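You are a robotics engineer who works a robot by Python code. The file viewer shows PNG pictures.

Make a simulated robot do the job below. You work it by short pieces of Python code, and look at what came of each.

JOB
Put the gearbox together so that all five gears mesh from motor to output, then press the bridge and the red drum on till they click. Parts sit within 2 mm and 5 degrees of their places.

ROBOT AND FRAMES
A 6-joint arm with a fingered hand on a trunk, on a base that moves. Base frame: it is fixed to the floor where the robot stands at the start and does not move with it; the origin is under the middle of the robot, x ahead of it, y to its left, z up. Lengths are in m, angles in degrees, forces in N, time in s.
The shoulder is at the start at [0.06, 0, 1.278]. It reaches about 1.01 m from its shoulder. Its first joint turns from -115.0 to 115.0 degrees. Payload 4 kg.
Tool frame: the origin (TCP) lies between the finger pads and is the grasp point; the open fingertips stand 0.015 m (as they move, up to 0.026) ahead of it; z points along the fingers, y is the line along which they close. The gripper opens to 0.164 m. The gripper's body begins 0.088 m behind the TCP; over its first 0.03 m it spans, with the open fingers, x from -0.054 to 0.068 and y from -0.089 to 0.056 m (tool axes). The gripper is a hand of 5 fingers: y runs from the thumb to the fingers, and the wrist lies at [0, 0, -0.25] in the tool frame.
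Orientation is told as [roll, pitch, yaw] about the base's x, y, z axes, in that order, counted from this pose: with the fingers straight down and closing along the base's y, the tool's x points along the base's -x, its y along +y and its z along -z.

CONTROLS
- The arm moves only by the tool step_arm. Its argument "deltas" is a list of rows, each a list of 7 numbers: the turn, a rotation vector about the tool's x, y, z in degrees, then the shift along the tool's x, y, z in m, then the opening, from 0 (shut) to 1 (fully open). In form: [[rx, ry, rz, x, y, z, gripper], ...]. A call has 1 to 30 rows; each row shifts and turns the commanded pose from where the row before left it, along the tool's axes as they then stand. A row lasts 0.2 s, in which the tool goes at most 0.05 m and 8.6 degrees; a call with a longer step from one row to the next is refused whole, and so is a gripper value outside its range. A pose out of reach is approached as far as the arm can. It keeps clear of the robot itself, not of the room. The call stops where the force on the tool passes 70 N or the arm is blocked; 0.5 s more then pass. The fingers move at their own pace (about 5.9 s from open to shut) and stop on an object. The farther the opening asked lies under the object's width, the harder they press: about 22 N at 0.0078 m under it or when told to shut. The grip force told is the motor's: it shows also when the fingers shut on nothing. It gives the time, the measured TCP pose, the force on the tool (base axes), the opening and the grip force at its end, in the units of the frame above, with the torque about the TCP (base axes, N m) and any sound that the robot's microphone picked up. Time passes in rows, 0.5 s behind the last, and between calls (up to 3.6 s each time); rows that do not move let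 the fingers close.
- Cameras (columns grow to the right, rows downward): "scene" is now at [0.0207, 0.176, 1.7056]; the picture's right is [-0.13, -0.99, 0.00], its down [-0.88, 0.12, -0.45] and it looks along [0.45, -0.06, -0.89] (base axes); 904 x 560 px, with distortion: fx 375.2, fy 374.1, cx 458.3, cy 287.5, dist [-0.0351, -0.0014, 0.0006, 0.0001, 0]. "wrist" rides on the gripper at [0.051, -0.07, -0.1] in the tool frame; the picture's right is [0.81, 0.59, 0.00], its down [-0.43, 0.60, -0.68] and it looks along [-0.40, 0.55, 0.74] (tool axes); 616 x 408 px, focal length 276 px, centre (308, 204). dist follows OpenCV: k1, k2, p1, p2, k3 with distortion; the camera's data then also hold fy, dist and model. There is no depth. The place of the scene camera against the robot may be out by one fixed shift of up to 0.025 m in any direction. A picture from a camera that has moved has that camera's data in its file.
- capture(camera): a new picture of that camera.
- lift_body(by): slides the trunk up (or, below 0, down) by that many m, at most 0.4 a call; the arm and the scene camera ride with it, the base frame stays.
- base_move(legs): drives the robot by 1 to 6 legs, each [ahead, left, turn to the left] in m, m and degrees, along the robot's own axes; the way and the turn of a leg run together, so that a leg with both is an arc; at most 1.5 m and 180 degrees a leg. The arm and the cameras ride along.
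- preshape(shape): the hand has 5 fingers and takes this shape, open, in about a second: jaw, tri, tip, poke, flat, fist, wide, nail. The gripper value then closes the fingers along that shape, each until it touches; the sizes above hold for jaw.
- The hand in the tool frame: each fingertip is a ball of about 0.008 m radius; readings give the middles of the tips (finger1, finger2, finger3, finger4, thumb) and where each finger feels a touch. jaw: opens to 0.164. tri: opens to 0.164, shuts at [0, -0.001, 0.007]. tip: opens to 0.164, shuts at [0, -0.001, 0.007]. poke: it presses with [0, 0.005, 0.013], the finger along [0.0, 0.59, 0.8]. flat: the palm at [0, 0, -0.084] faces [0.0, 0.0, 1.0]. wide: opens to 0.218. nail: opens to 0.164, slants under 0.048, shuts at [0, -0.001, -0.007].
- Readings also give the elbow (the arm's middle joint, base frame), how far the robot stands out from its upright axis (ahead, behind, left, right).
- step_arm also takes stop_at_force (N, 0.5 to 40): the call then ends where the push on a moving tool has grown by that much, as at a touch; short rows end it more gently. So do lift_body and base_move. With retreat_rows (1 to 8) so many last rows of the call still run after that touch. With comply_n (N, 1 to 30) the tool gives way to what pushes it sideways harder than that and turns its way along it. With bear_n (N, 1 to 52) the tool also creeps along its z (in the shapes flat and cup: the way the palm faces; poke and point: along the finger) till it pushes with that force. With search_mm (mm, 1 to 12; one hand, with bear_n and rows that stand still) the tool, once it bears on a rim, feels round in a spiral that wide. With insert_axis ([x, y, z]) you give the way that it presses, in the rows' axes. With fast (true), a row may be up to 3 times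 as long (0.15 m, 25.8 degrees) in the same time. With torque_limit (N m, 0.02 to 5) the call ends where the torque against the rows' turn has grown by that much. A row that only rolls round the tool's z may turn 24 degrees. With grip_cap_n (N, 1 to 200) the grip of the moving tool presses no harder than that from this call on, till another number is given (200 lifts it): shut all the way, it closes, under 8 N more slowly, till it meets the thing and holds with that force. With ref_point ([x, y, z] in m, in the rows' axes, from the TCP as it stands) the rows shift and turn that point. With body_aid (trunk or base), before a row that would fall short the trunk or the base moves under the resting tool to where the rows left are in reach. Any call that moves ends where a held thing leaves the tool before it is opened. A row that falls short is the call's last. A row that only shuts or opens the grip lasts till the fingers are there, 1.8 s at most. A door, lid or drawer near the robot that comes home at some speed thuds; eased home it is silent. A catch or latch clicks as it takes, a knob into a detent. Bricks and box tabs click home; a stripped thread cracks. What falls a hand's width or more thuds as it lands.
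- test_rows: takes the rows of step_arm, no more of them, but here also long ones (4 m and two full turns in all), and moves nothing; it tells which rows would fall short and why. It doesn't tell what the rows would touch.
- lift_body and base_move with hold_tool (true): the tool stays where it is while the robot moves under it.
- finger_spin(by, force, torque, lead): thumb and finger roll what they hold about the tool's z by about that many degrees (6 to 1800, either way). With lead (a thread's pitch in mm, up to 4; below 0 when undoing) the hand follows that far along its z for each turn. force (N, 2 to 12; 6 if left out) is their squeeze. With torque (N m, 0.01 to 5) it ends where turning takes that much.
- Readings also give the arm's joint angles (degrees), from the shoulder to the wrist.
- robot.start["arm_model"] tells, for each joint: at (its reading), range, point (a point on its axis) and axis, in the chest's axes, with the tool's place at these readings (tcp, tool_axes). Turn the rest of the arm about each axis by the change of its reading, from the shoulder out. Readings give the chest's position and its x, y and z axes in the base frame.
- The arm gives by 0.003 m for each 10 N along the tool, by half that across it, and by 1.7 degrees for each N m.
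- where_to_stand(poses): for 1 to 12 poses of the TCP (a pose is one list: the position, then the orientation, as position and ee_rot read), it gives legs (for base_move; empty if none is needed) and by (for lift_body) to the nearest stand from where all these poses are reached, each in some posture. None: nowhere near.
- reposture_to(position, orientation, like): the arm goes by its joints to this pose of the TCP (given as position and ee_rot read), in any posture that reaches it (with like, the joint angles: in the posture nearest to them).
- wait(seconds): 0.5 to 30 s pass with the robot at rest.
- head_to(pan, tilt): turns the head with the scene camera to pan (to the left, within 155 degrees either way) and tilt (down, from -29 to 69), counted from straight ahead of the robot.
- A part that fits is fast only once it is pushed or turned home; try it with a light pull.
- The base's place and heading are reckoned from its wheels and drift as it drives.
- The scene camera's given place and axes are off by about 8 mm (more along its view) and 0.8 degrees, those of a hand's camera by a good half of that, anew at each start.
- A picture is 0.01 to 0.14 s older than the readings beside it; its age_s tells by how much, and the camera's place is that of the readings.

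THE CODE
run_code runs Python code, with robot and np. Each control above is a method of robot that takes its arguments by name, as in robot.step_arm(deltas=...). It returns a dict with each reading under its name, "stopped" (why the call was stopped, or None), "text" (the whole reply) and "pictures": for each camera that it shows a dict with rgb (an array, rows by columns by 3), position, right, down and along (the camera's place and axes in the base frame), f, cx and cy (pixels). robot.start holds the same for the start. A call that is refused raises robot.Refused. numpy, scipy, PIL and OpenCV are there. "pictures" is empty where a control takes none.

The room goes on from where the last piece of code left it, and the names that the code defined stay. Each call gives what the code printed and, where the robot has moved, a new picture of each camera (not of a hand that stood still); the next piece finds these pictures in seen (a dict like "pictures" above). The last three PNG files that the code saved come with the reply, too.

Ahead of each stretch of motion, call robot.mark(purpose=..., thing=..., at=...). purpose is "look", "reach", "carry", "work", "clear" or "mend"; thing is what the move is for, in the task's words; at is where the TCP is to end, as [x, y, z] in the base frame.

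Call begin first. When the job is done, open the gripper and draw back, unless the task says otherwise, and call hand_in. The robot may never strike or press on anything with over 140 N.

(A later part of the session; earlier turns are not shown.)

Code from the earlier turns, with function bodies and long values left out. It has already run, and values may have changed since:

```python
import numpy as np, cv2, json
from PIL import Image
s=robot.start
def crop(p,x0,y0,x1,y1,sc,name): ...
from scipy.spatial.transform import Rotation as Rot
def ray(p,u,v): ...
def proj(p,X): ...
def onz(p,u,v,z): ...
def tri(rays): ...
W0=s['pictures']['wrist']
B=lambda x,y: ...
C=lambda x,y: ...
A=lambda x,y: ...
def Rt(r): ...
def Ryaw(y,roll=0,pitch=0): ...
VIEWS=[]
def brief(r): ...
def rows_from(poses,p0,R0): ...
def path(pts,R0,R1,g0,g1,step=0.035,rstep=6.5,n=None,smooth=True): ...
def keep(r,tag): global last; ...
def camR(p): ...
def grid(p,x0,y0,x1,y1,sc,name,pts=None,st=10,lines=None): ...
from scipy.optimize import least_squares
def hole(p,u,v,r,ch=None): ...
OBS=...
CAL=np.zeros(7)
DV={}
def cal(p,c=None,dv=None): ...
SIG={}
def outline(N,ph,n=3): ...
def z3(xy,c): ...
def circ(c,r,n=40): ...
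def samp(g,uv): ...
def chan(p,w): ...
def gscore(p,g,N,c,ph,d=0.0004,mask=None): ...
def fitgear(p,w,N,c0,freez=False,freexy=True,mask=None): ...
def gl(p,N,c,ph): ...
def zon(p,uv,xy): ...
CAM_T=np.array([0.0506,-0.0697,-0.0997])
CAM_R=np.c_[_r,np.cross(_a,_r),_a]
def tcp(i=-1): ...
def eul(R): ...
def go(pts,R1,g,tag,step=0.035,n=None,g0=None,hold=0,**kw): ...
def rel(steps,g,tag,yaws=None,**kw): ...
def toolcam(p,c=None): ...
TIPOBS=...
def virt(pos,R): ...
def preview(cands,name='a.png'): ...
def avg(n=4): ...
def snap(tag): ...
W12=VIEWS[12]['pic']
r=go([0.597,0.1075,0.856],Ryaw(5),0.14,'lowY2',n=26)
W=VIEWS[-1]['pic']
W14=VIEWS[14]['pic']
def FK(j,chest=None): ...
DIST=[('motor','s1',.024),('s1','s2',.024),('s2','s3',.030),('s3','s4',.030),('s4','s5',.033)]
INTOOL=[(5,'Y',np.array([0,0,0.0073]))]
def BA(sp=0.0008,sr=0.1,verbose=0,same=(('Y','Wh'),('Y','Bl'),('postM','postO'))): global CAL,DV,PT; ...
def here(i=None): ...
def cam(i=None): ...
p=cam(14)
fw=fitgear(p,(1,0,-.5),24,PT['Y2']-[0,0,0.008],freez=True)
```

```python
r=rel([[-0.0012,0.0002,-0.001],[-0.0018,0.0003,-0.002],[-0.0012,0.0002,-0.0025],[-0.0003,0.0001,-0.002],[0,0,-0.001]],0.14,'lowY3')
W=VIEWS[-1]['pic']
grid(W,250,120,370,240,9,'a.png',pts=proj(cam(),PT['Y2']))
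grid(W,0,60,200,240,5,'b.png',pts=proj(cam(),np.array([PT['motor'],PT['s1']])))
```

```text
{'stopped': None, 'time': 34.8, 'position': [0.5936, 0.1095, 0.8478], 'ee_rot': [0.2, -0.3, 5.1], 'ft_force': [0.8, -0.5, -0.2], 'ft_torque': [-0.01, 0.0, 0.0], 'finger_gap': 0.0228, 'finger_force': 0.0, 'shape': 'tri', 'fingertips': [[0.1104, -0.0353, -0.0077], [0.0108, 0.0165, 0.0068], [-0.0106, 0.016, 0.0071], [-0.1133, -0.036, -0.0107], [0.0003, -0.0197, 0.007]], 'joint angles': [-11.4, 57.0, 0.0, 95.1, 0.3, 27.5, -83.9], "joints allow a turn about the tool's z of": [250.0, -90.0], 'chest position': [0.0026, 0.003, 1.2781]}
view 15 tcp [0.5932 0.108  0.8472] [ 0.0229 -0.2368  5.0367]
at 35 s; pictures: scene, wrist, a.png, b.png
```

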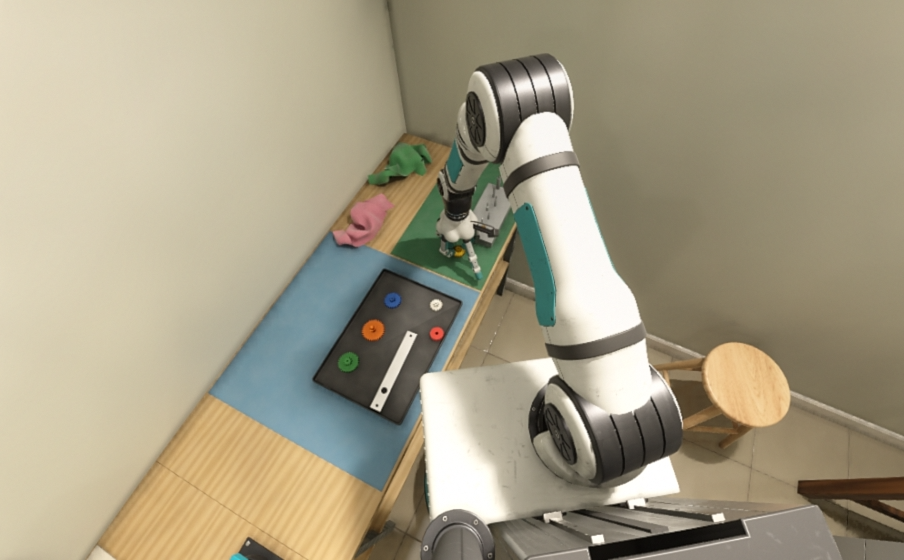

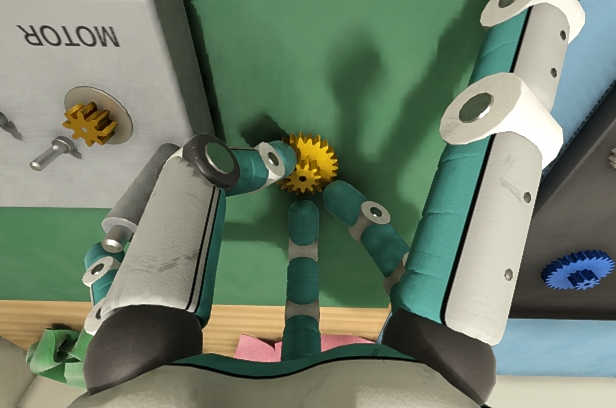

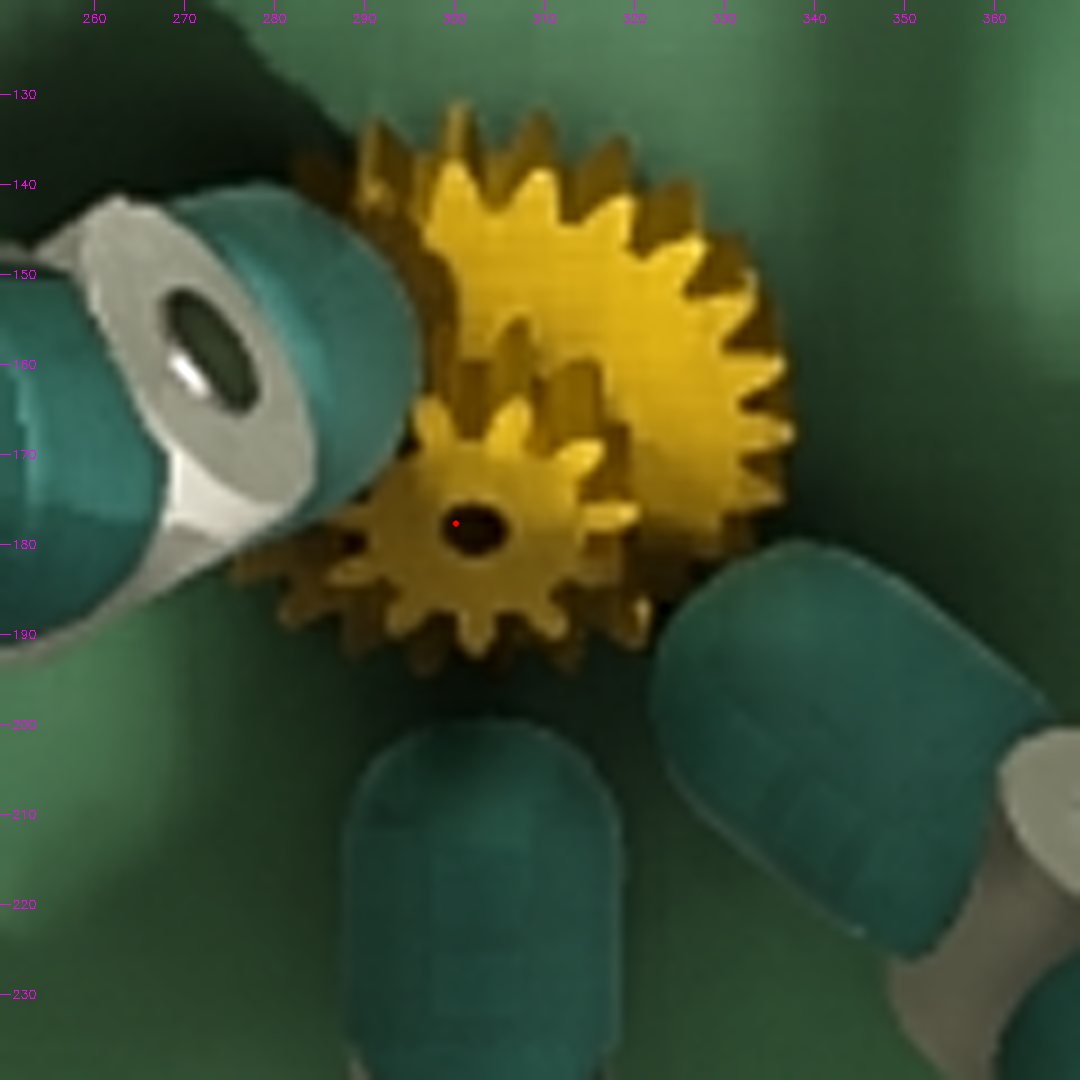

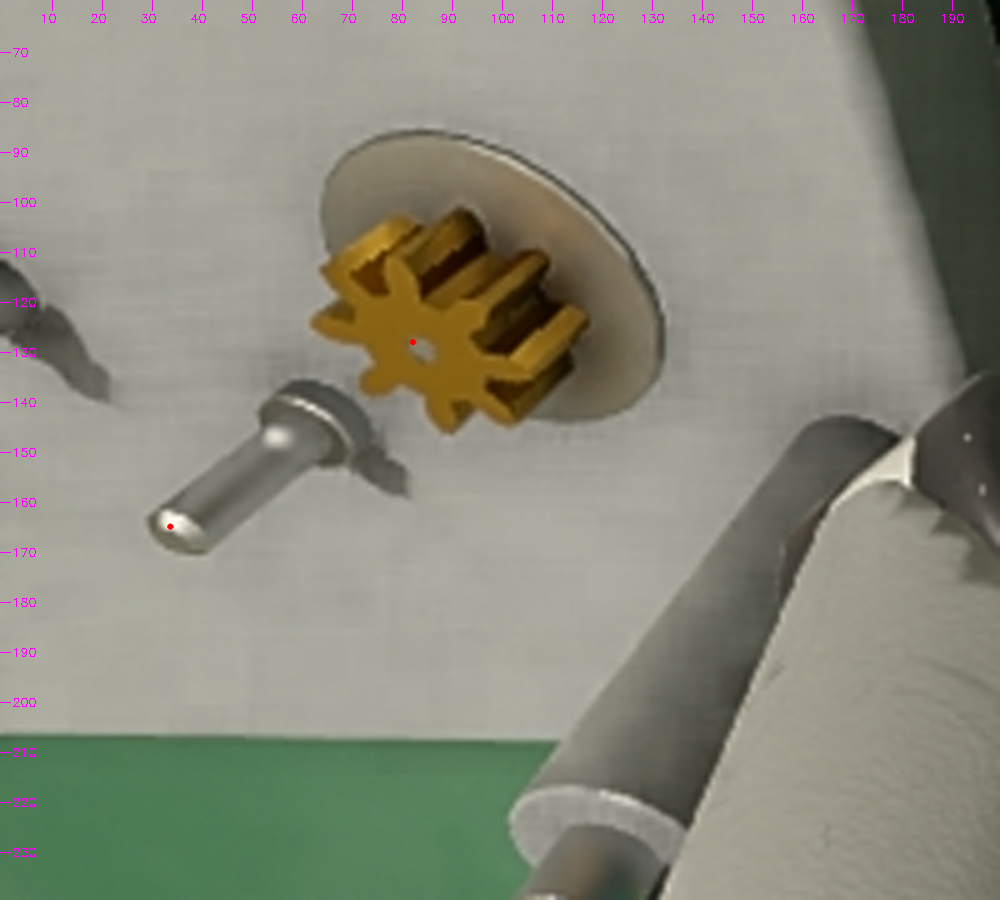

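```python
def loc(obs,i=None,add=True,sp=0.0008,sr=0.1):
    i=len(VIEWS)-1 if i is None else i
    T=tcp(i);pri=np.r_[Rot.from_matrix(Rt({'ee_rot':VIEWS[i]['rot']})@T[1].T).as_rotvec()/2,(VIEWS[i]['pos']-T[0])/2]
    def res(d):
        c=cal(VIEWS[i]['pic'],dv=d)
        return np.r_[np.ravel([(proj(c,PT[k])[0]-uv)/SIG.get(k,.5) for k,uv in obs.items()]),(d-pri)/np.r_[[np.radians(sr)]*3,[sp]*3]]
    o=least_squares(res,pri,x_scale=.001);DV[i]=o.x
    if add:
        for k,uv in obs.items(): OBS[k][i]=uv
    print('loc',here(i),{k:(proj(cam(i),PT[k])[0]-uv).round(2).tolist() for k,uv in obs.items()})
    return here(i)
h=loc({'Y2':(302.3,178.3),'motor':(83.9,129.3),'s1':(34.8,165.8)})
d=PT['Y2']-h;print(d)
r=rel([[d[0]/2,d[1]/2,-0.001]]*2+[[0,0,-0.0005]]*12,0.14,'touchY2',stop_at_force=2.0)
W=VIEWS[-1]['pic']
grid(W,250,120,370,240,9,'a.png',pts=proj(cam(),PT['Y2']))
```

```text
loc [0.5943 0.1081 0.8467] {'Y2': [-0.05, 0.05], 'motor': [-0.13, -0.39], 's1': [0.2, 0.23]}
[ 0.0005 -0.0001 -0.0125]
{'stopped': "stopped in row 5: the force on the tool changed by as much as was asked; the commanded pose now lies on the row's line, as far along as the tool got", 'time': 36.3, 'position': [0.5934, 0.1091, 0.8442], 'ee_rot': [0.2, -0.3, 5.1], 'ft_force': [1.0, -0.5, 1.2], 'ft_torque': [0.0, 0.02, 0.04], 'finger_gap': 0.0229, 'finger_force': 0.1, 'shape': 'tri', 'fingertips': [[0.1104, -0.0353, -0.0077], [0.0108, 0.0165, 0.0068], [-0.0106, 0.016, 0.0071], [-0.1133, -0.036, -0.0107], [-0.0003, -0.0194, 0.0067]], 'touch': [None, None, None, None, [0.0005, -0.0202, 0.0152]], 'joint angles': [-11.4, 57.3, 0.0, 94.9, 0.2, 27.4, -83.8], "joints allow a turn about the tool's z of": [250.0, -90.0], 'chest position': [0.0025, 0.0029, 1.2781], 'stopped in row 5': "the force on the tool changed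 by as much as was asked; the commanded pose now lies on the row's line, as far along as the tool got"}
view 16 tcp [0.5933 0.1094 0.8449] [ 0.0223 -0.2635  5.1288]
at 36 s; pictures: scene, wrist, a.png
```

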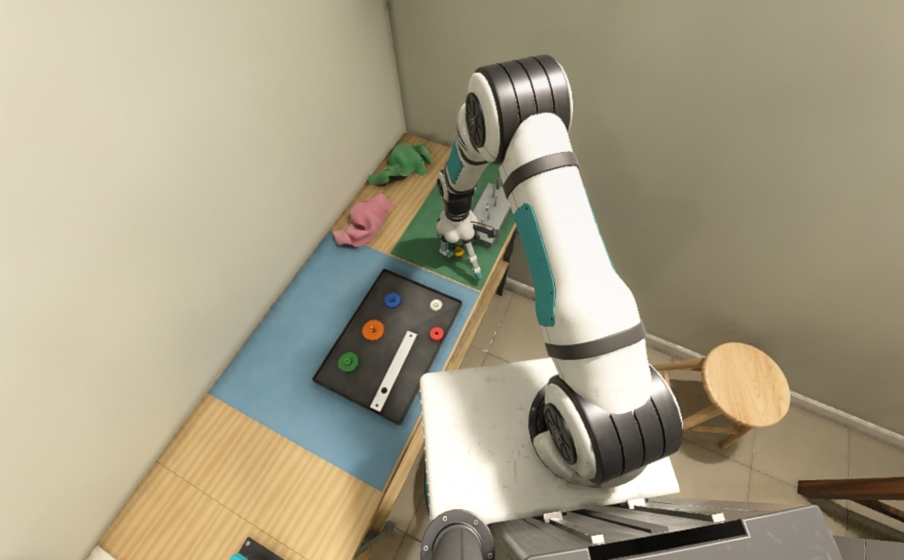

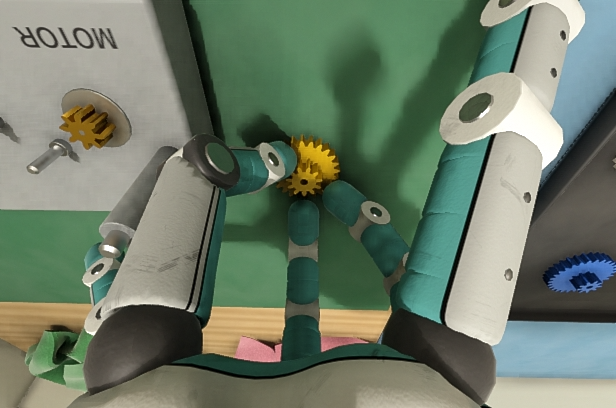

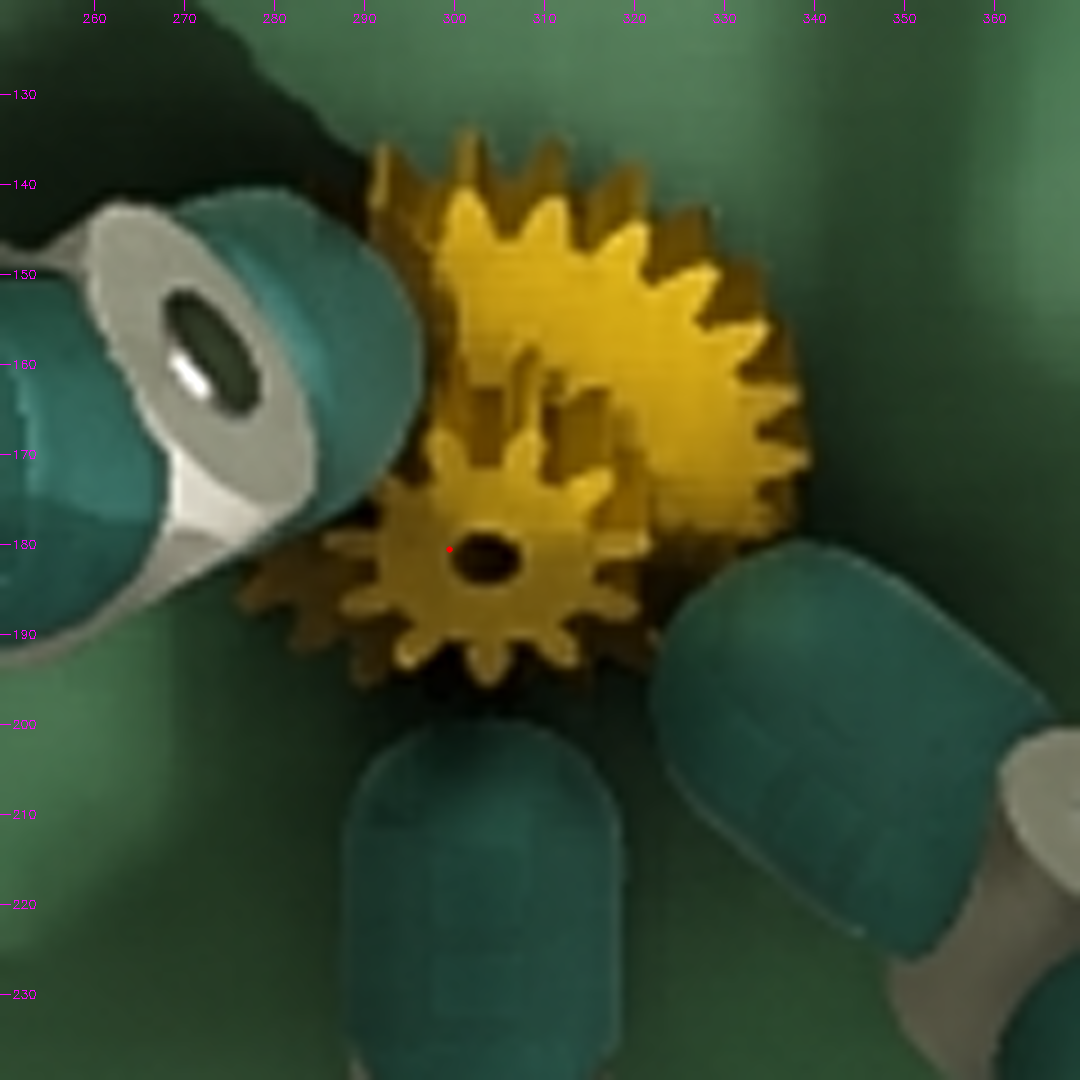

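```python
r=rel([[0,0,0.0002]]+[[0,0,0]]*3,0.0,'gripY2',grip_cap_n=10)
W=VIEWS[-1]['pic']
grid(W,250,120,370,240,9,'a.png')
```

```text
{'stopped': None, 'time': 38.2, 'position': [0.5941, 0.1085, 0.8467], 'ee_rot': [0.1, -0.3, 5.1], 'ft_force': [-0.3, -0.4, 5.8], 'mean force': [0.38, -0.45, 2.79], 'ft_torque': [-0.02, 0.0, -0.01], 'finger_gap': 0.0147, 'finger_force': 5.7, 'shape': 'tri', 'fingertips': [[0.0954, -0.031, 0.0027], [0.0081, 0.0096, 0.0045], [-0.0048, 0.0066, 0.0022], [-0.0925, -0.0302, 0.0035], [0.0003, -0.0102, 0.0045]], 'touch': [None, [0.0068, 0.0069, 0.0102], None, None, [0.0025, -0.0108, 0.0123]], 'joint angles': [-11.4, 57.1, 0.0, 94.9, 0.2, 27.5, -83.8], "joints allow a turn about the tool's z of": [250.0, -90.0], 'chest position': [0.0001, 0.0017, 1.2779]}
view 17 tcp [0.5934 0.1095 0.8467] [ 0.0443 -0.4512  5.0968]
at 38 s; pictures: scene, wrist, a.png
```

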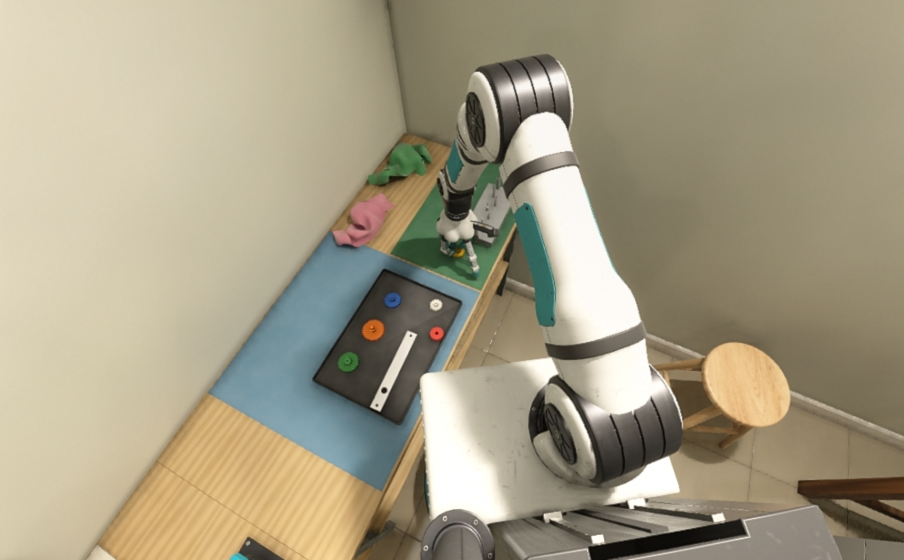

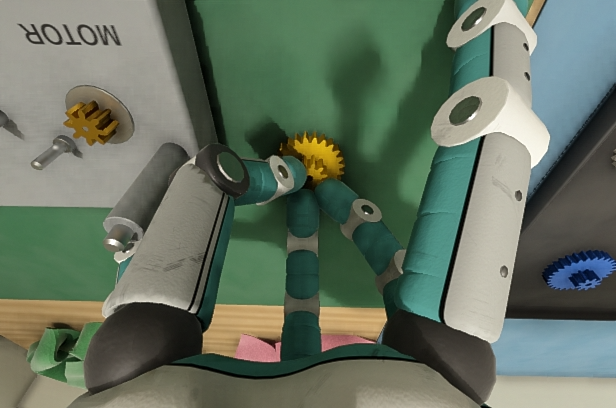

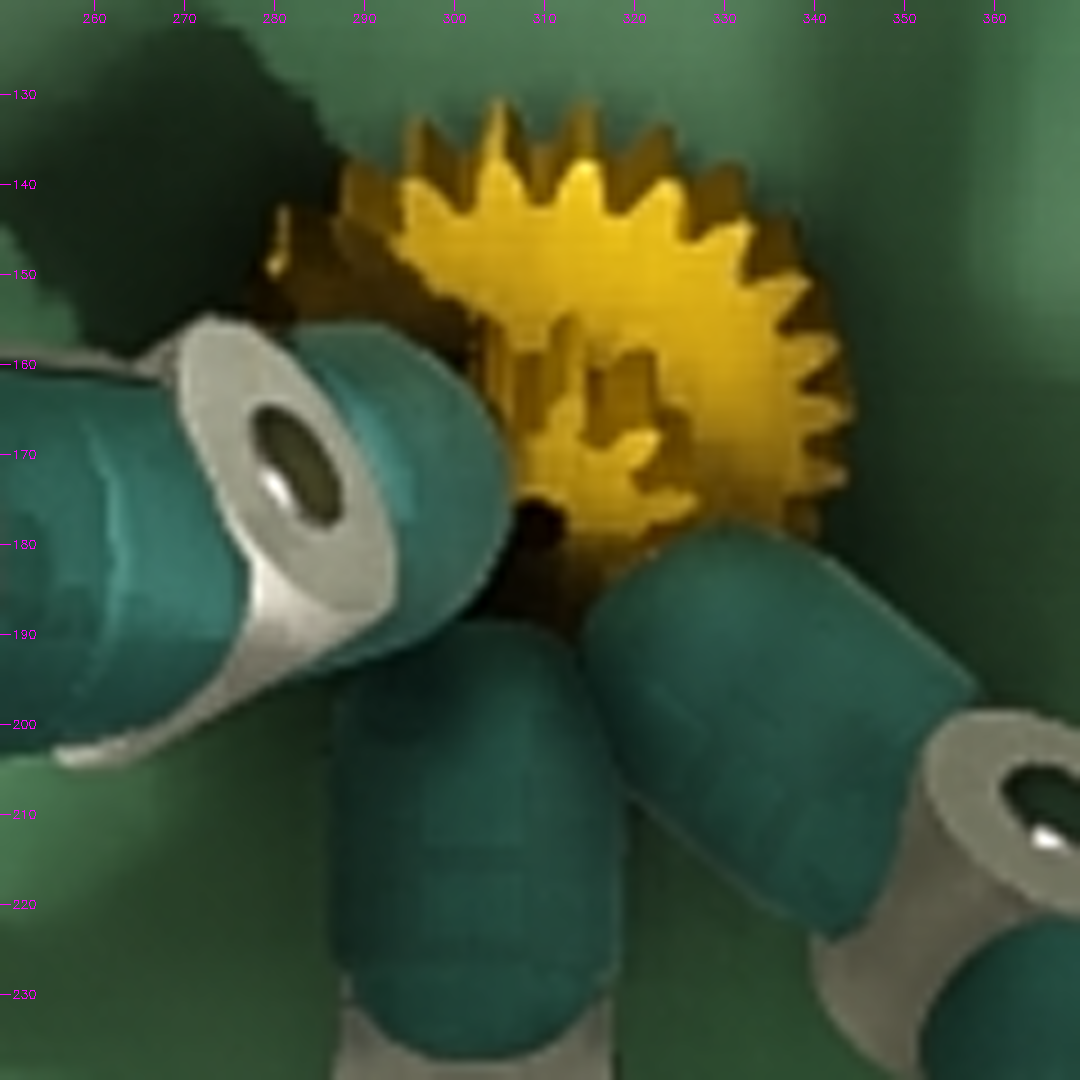

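```python
tc=toolcam(W)
def infinger(uv,ang,off=0):
    # ang: finger direction in yaw-0 base axes; off: lateral offset toward the camera
    e=np.array([np.cos(np.radians(ang)),np.sin(np.radians(ang)),0]);n=np.array([-e[1],e[0],0])
    o,d=ray(tc,*uv)
    if o@n<0:n=-n
    X=o+d*(off-o@n)/(d@n);return np.array([X@e,X[2]])*1e3
for nm,t,dj,mj,f2,f2j in [('tri49',(258.5,139.5),(252.5,138.5),(185,135),(361,201),(397.3,217.2)),('tri23',(277.5,159.5),(273,158.5),(219,159),(338,196),(375,211)),('over',(287.5,174.5),(282.5,171),(231,167),(330,194),(368,211)),('nail30',(270.5,171.5),(250,137),(184,132.5),(345.5,212),(392,222))]:
    a,b,c=infinger(t,-90),infinger(dj,-90,0.0095),infinger(mj,-90,0.012);e,f=infinger(f2,126),infinger(f2j,126,0.009)
    print(nm,'thumb',a,b,c,'ang',np.degrees(np.arctan2(*(b-a))),np.linalg.norm(b-a),'| f2',e,f,np.degrees(np.arctan2(*(f-e))),np.linalg.norm(f-e))
ims=[grid(VIEWS[i]['pic'],20,90,140,190,5,None) for i in (16,17)]
Image.fromarray(np.hstack(ims)).save('a.png')
grid(W0,90,0,200,70,10,'b.png')
grid(VIEWS[11]['pic'],0,0,616,408,2,'c.png',st=0)
```

```text
tri49 thumb [33.1806 -5.7156] [42.1872 16.2366] [61.4065 44.9639] ang 22.30737812311033 23.727997824576818 | f2 [32.6607 -6.4439] [44.9846 10.2434] 36.446569650602946 20.744708334916172
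tri23 thumb [20.1076 -5.8958] [31.2086 15.3654] [51.5162 42.91  ] ang 27.570191614909255 23.98477901518853 | f2 [19.298  -5.6372] [33.1622  9.86  ] 41.81671706962862 20.793748208171856
over thumb [12.2679 -2.7252] [25.3795 16.8092] [47.5514 41.9118] ang 33.870020402407036 23.526689106316642 | f2 [14.8032 -5.5776] [29.2936 11.1307] 40.93347561230215 22.11651175993269
nail30 thumb [23.0531  6.9394] [43.318  16.8292] [61.8856 44.4833] ang 63.98626396750977 22.54935168595554 | f2 [22.4404  5.3149] [41.0413 14.6117] 63.44394879976102 20.79482517631599
at 38 s; pictures: a.png, b.png, c.png
```

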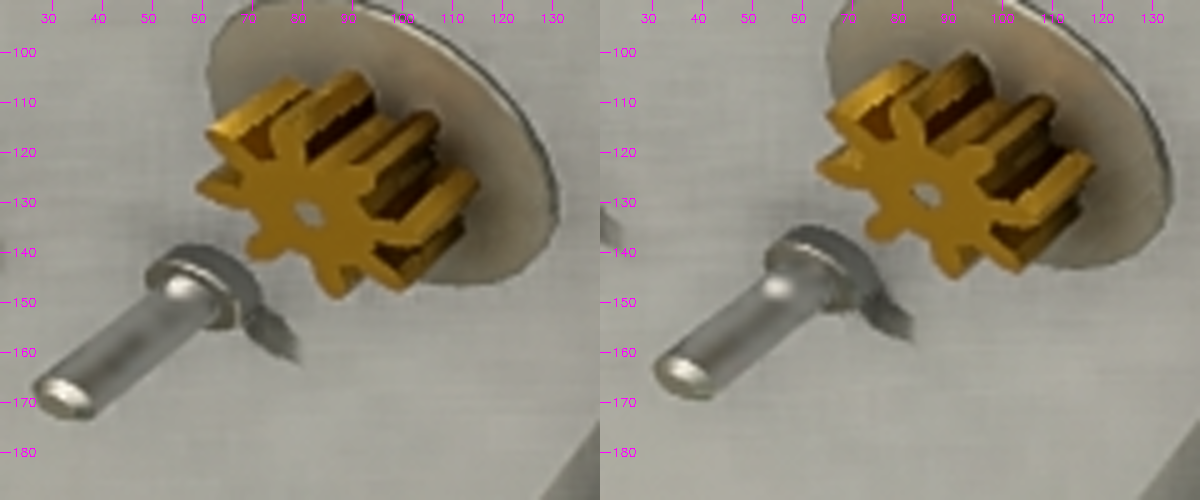

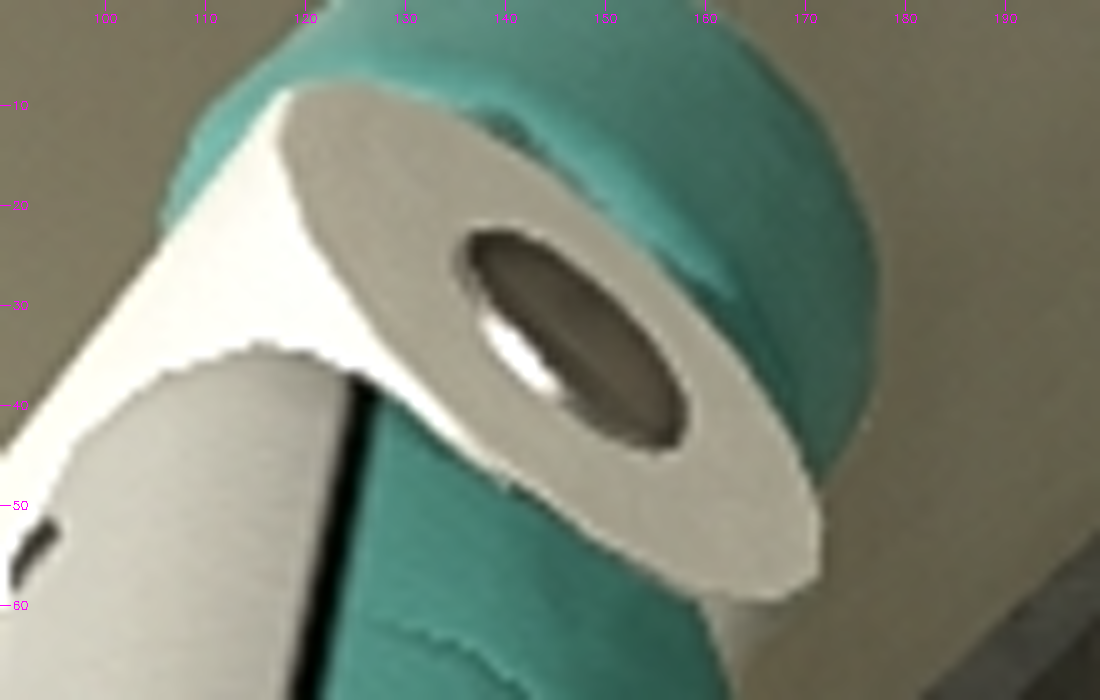

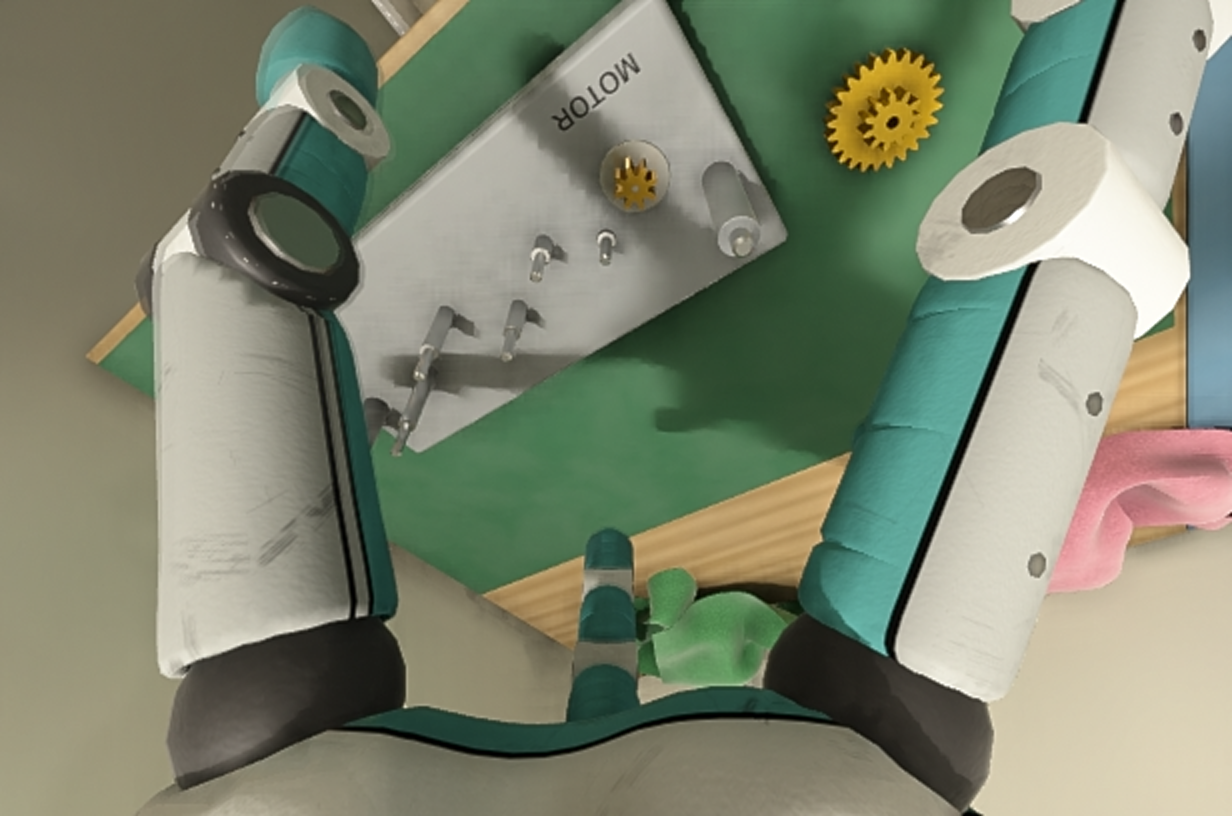

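```python
h16=loc({'Y2':(303.6,181.5),'motor':(81.3,132.3),'s1':(31.8,169.4)},i=16)
h17=loc({'motor':(84.7,128.3),'s1':(35.9,165.2)},i=17)
cY=onz(cam(17),308.6,177.8,PT['Y2'][2]);print(cY)
r=rel([[0,0,0.002],[0,0,0.002],[0,0,0.003],[0,0,0.006],[0,0,0.01],[0,0,0.01],[0,0,0.005]],0.3,'off')
r=robot.preshape(shape='nail');keep(r,'nail');brief(r)
r=go([cY[0],cY[1],0.848],Ryaw(5),0.155,'lowY4',n=24)
W=VIEWS[-1]['pic']
grid(W,250,120,370,240,9,'a.png',pts=proj(cam(),cY))
grid(W,0,60,200,240,5,'b.png',pts=proj(cam(),np.array([PT['motor'],PT['s1']])))
```

```text
loc [0.5948 0.1079 0.8441] {'Y2': [-0.06, -0.02], 'motor': [0.1, -0.25], 's1': [-0.04, 0.27]}
loc [0.5944 0.1082 0.8472] {'motor': [-0.11, 0.01], 's1': [0.06, -0.01]}
[0.5918 0.1094 0.8342]
{'stopped': None, 'time': 40.0, 'position': [0.5936, 0.1107, 0.8822], 'ee_rot': [0.0, -0.2, 5.1], 'ft_force': [0.7, -0.7, -0.7], 'ft_torque': [0.05, 0.01, 0.03], 'finger_gap': 0.0492, 'finger_force': 0.1, 'shape': 'tri', 'fingertips': [[0.1131, -0.0364, -0.0108], [0.0187, 0.0261, 0.0069], [-0.0195, 0.0257, 0.0063], [-0.1102, -0.0364, -0.0082], [0.0005, -0.0332, 0.0057]], 'joint angles': [-11.4, 52.2, 0.0, 97.4, 0.2, 30.0, -83.9], "joints allow a turn about the tool's z of": [250.0, -90.0], 'chest position': [0.0005, 0.0017, 1.2778]}
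view 18 tcp [0.5935 0.1092 0.8835] [ 0.0313 -0.267   5.0904]
{'stopped': None, 'time': 40.9, 'position': [0.5936, 0.1108, 0.882], 'ee_rot': [0.0, -0.2, 5.1], 'ft_force': [-0.1, -0.6, 0.6], 'ft_torque': [0.0, 0.02, -0.04], 'finger_gap': 0.1546, 'finger_force': 0.0, 'shape': 'nail', 'fingertips': [[0.1131, -0.0364, -0.0108], [0.0516, 0.071, 0.0069], [-0.0507, 0.0715, 0.0068], [-0.1102, -0.0364, -0.0082], [-0.0001, -0.0881, 0.0078]], 'joint angles': [-11.4, 52.2, 0.0, 97.3, 0.2, 30.0, -83.9], 'chest position': [0.0006, 0.0018, 1.2778]}
{'stopped': None, 'time': 48.5, 'position': [0.591, 0.1086, 0.8486], 'ee_rot': [0.2, 0.2, 5.1], 'ft_force': [1.1, -0.1, 0.7], 'ft_torque': [0.01, 0.01, -0.01], 'finger_gap': 0.0249, 'finger_force': 0.0, 'shape': 'nail', 'fingertips': [[0.1131, -0.0364, -0.0108], [0.0118, 0.0164, -0.0075], [-0.0117, 0.0182, -0.0065], [-0.1108, -0.0356, -0.0091], [0.0001, -0.0207, -0.0073]], 'joint angles': [-11.3, 56.9, 0.0, 95.1, 0.5, 28.1, -84.2], "joints allow a turn about the tool's z of": [250.0, -90.0], 'chest position': [0.0006, 0.0018, 1.2778]}
view 20 tcp [0.5909 0.1088 0.8478] [0.1693 0.2387 5.0464]
at 48 s; pictures: scene, wrist, a.png, b.png
```

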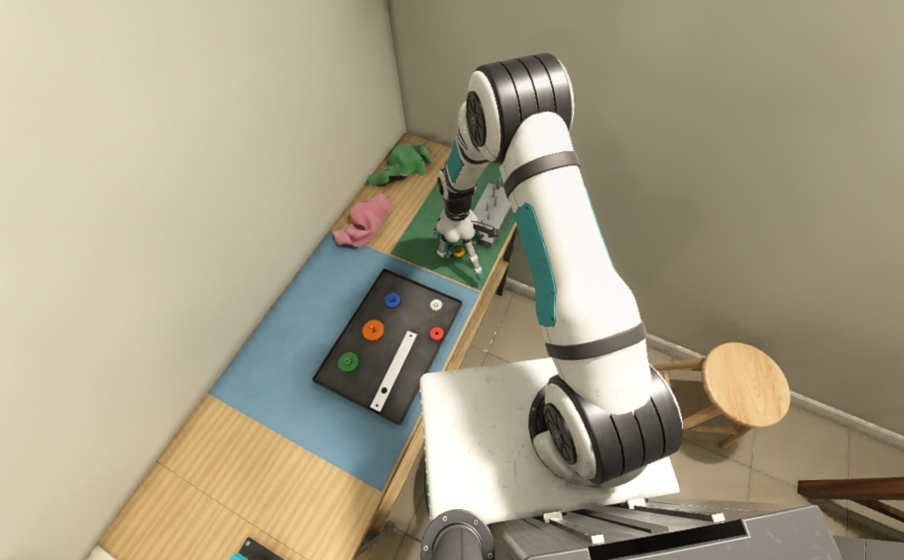

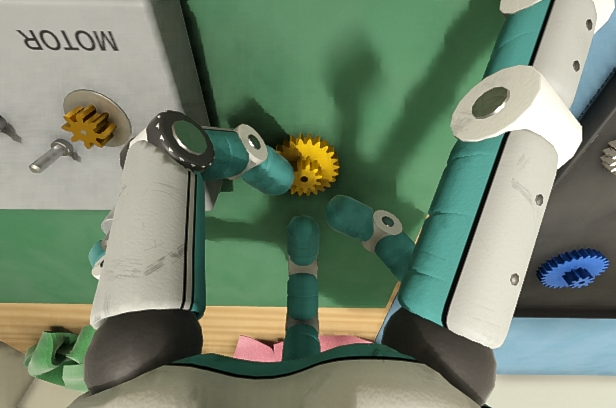

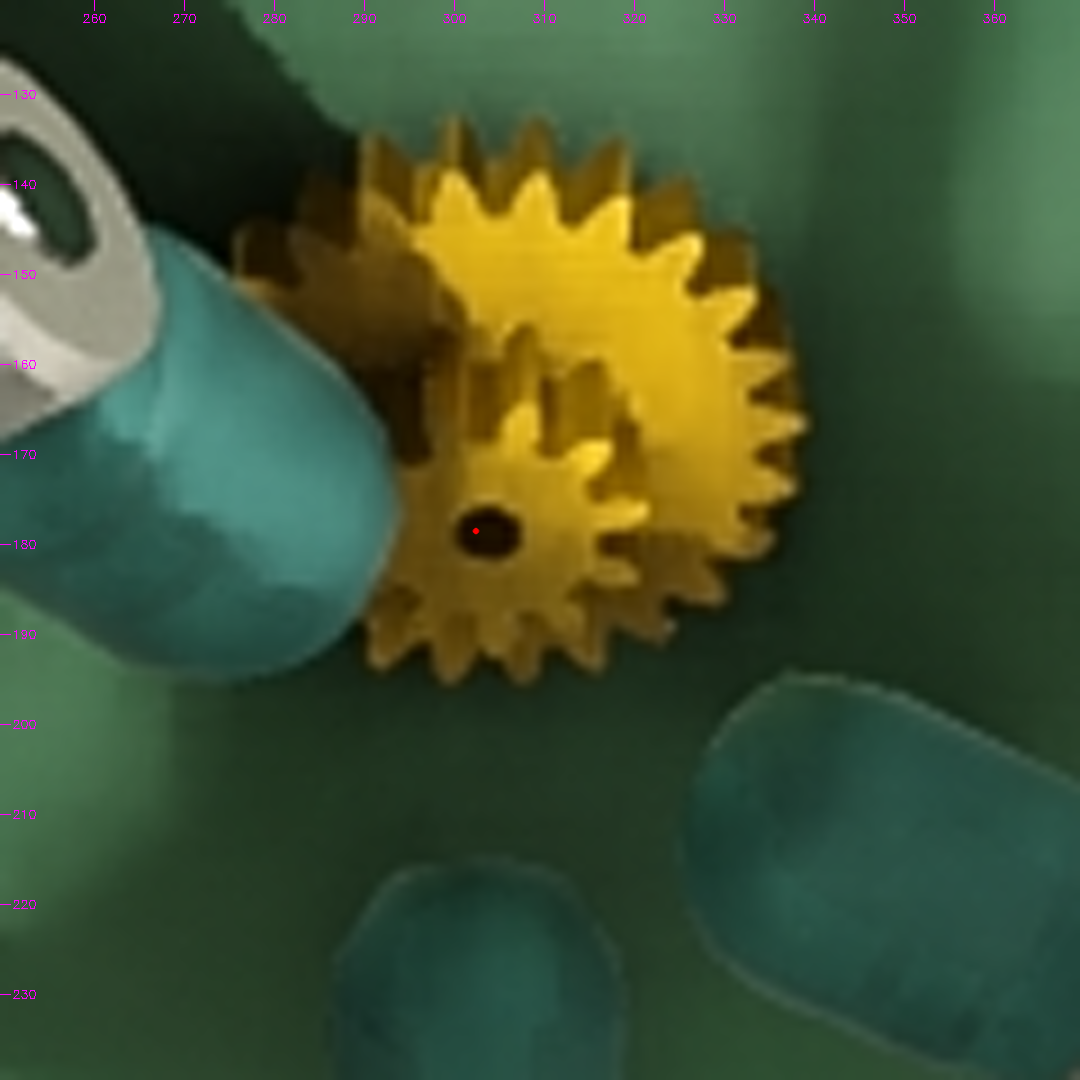

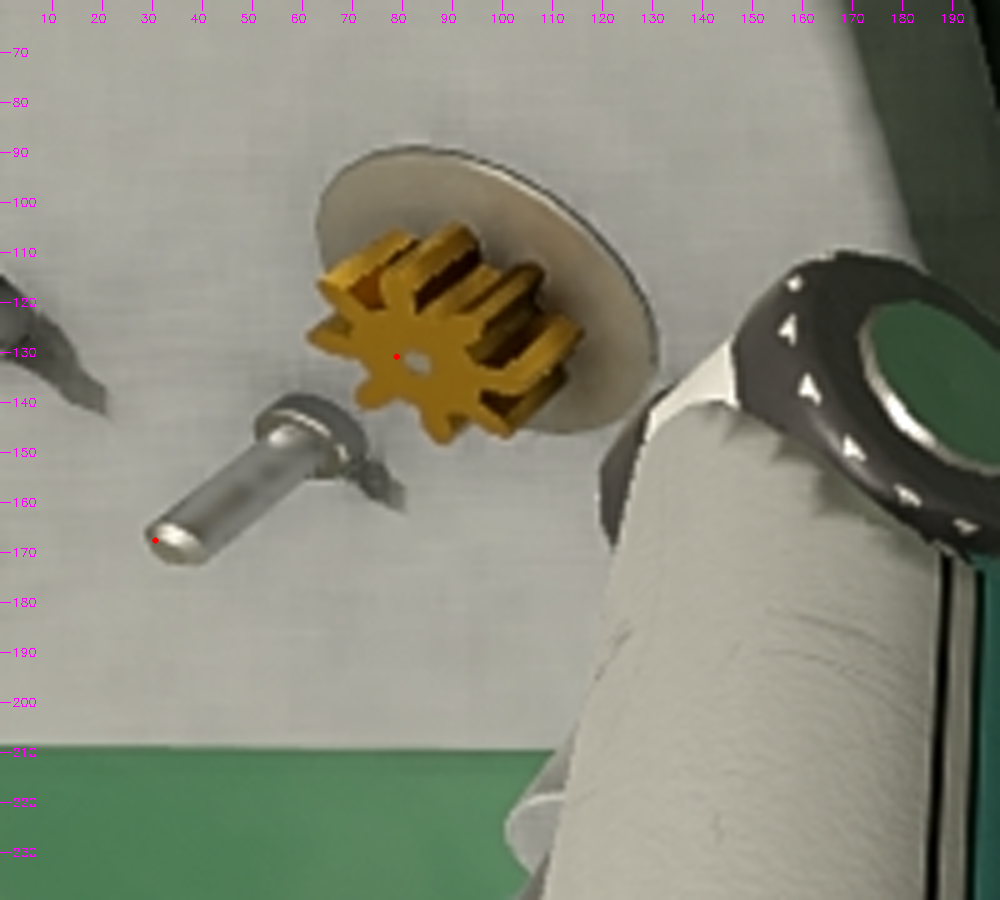

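```python
h=loc({'motor':(83,131.6),'s1':(34.5,168.3)})
cY=onz(cam(),303.9,178.7,PT['Y2'][2]);d=cY-h;print(cY,d)
r=rel([[d[0]/2,d[1]/2,-0.003]]*2+[[0,0,-0.003],[0,0,-0.002],[0,0,-0.001]]+[[0,0,-0.0006]]*16,0.155,'touchY3',stop_at_force=2.5)
W=VIEWS[-1]['pic']
grid(W,250,130,370,250,9,'a.png',pts=proj(cam(),cY))
grid(W,0,80,200,260,5,'b.png',pts=proj(cam(),np.array([PT['motor'],PT['s1']])))
```

```text
loc [0.5917 0.1078 0.8483] {'motor': [-0.18, 0.06], 's1': [0.13, -0.07]}
[0.592  0.1091 0.8342] [ 0.0003  0.0013 -0.0141]
{'stopped': "stopped in row 20: the force on the tool changed by as much as was asked; the commanded pose now lies on the row's line, as far along as the tool got", 'time': 53.0, 'position': [0.5927, 0.1096, 0.8292], 'ee_rot': [0.1, 0.2, 5.1], 'ft_force': [0.1, -0.3, 1.1], 'ft_torque': [-0.04, 0.01, -0.01], 'finger_gap': 0.0259, 'finger_force': 0.0, 'shape': 'nail', 'fingertips': [[0.1131, -0.0364, -0.0108], [0.0129, 0.0166, -0.007], [-0.0117, 0.0177, -0.0075], [-0.1108, -0.0356, -0.0091], [0.0001, -0.0207, -0.0073]], 'touch': [None, None, None, None, [-0.002, -0.0184, 0.0]], 'joint angles': [-11.5, 59.5, 0.0, 93.5, 0.5, 27.1, -84.0], "joints allow a turn about the tool's z of": [250.0, -90.0], 'chest position': [0.0006, 0.0018, 1.2778], 'stopped in row 20': "the force on the tool changed by as much as was asked; the commanded pose now lies on the row's line, as far along as the tool got"}
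view 21 tcp [0.5914 0.1108 0.8292] [0.2498 0.3845 5.1001]
at 53 s; pictures: scene, wrist, a.png, b.png
```

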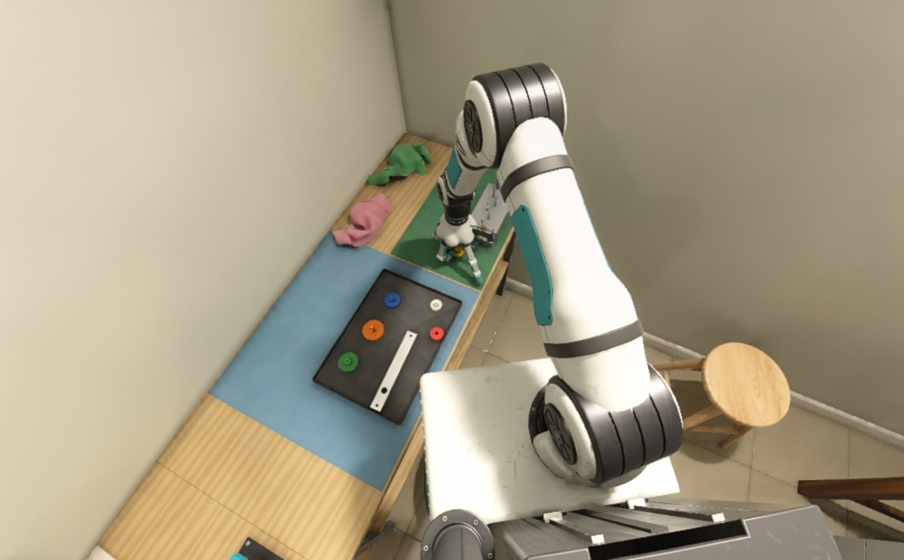

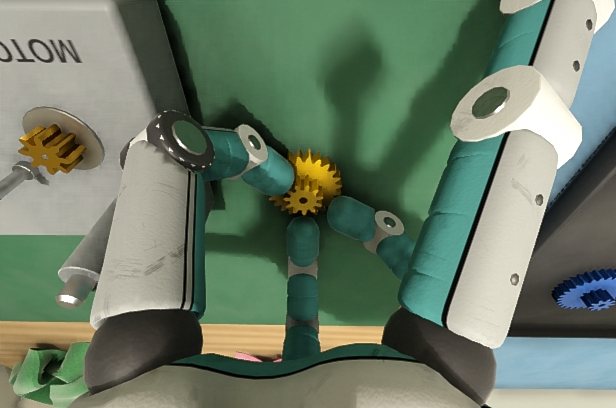

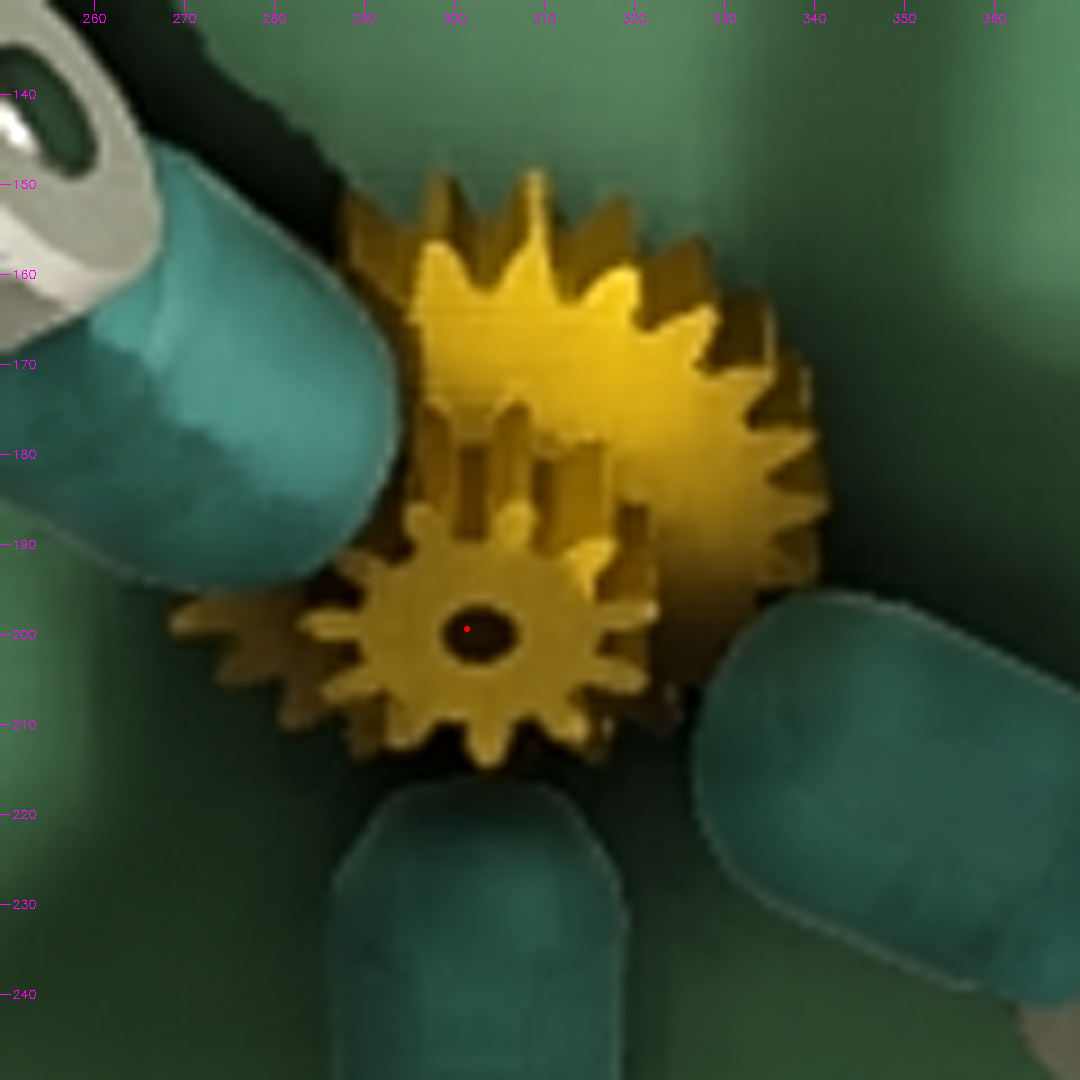

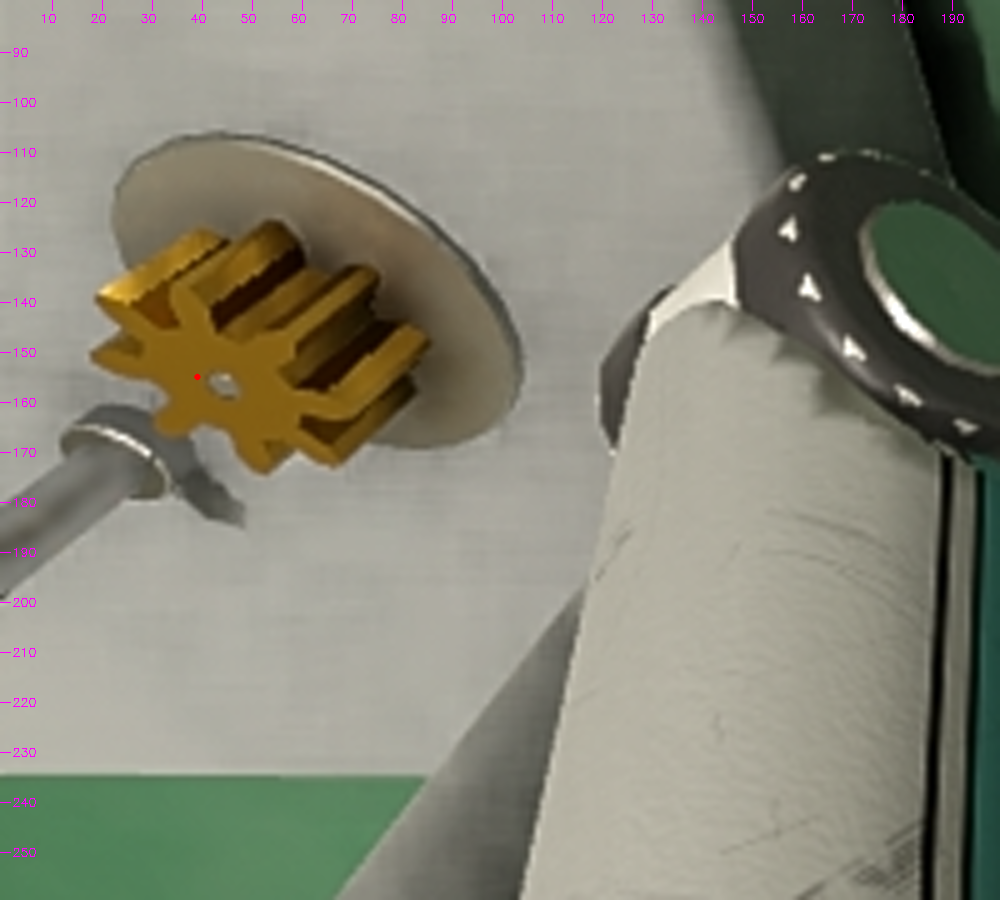

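```python
PT['Y3']=cY.copy();SIG['Y3']=0.2;OBS['Y3']={20:(303.9,178.7)}
h=loc({'motor':(44,156.3),'Y3':(302.8,200.1)})
r=rel([[0,0,0]]*8,[0.155]*2+[0.0]*6,'gripY3',grip_cap_n=5,bear_n=3)
W=VIEWS[-1]['pic']
grid(W,250,130,370,250,9,'a.png')
```

```text
loc [0.592  0.1093 0.8296] {'motor': [-0.03, -0.05], 'Y3': [0.01, 0.02]}
{'stopped': None, 'time': 55.7, 'position': [0.5934, 0.1106, 0.8294], 'ee_rot': [0.0, -0.2, 5.1], 'ft_force': [0.2, 0.7, 5.7], 'mean force': [-0.09, -0.56, 2.67], 'ft_torque': [-0.05, -0.04, -0.05], 'finger_gap': 0.0173, 'finger_force': 5.2, 'shape': 'nail', 'fingertips': [[0.1007, -0.0319, -0.0002], [0.009, 0.0111, -0.0081], [-0.0076, 0.0107, -0.0094], [-0.0978, -0.0325, 0.0015], [-0.0001, -0.0168, -0.0075]], 'touch': [[0.1001, -0.0325, 0.0071], [0.0081, 0.009, -0.004], [-0.0017, 0.0066, -0.0086], [-0.0985, -0.0317, 0.0067], [0.0003, -0.0111, -0.0075]], 'joint angles': [-11.6, 59.5, 0.0, 93.6, 0.1, 26.6, -83.6], "joints allow a turn about the tool's z of": [250.0, -90.0], 'chest position': [0.0004, 0.0017, 1.2779]}
view 22 tcp [0.592  0.1095 0.8285] [ 0.0155 -0.0663  5.1183]
at 56 s; pictures: scene, wrist, a.png
```

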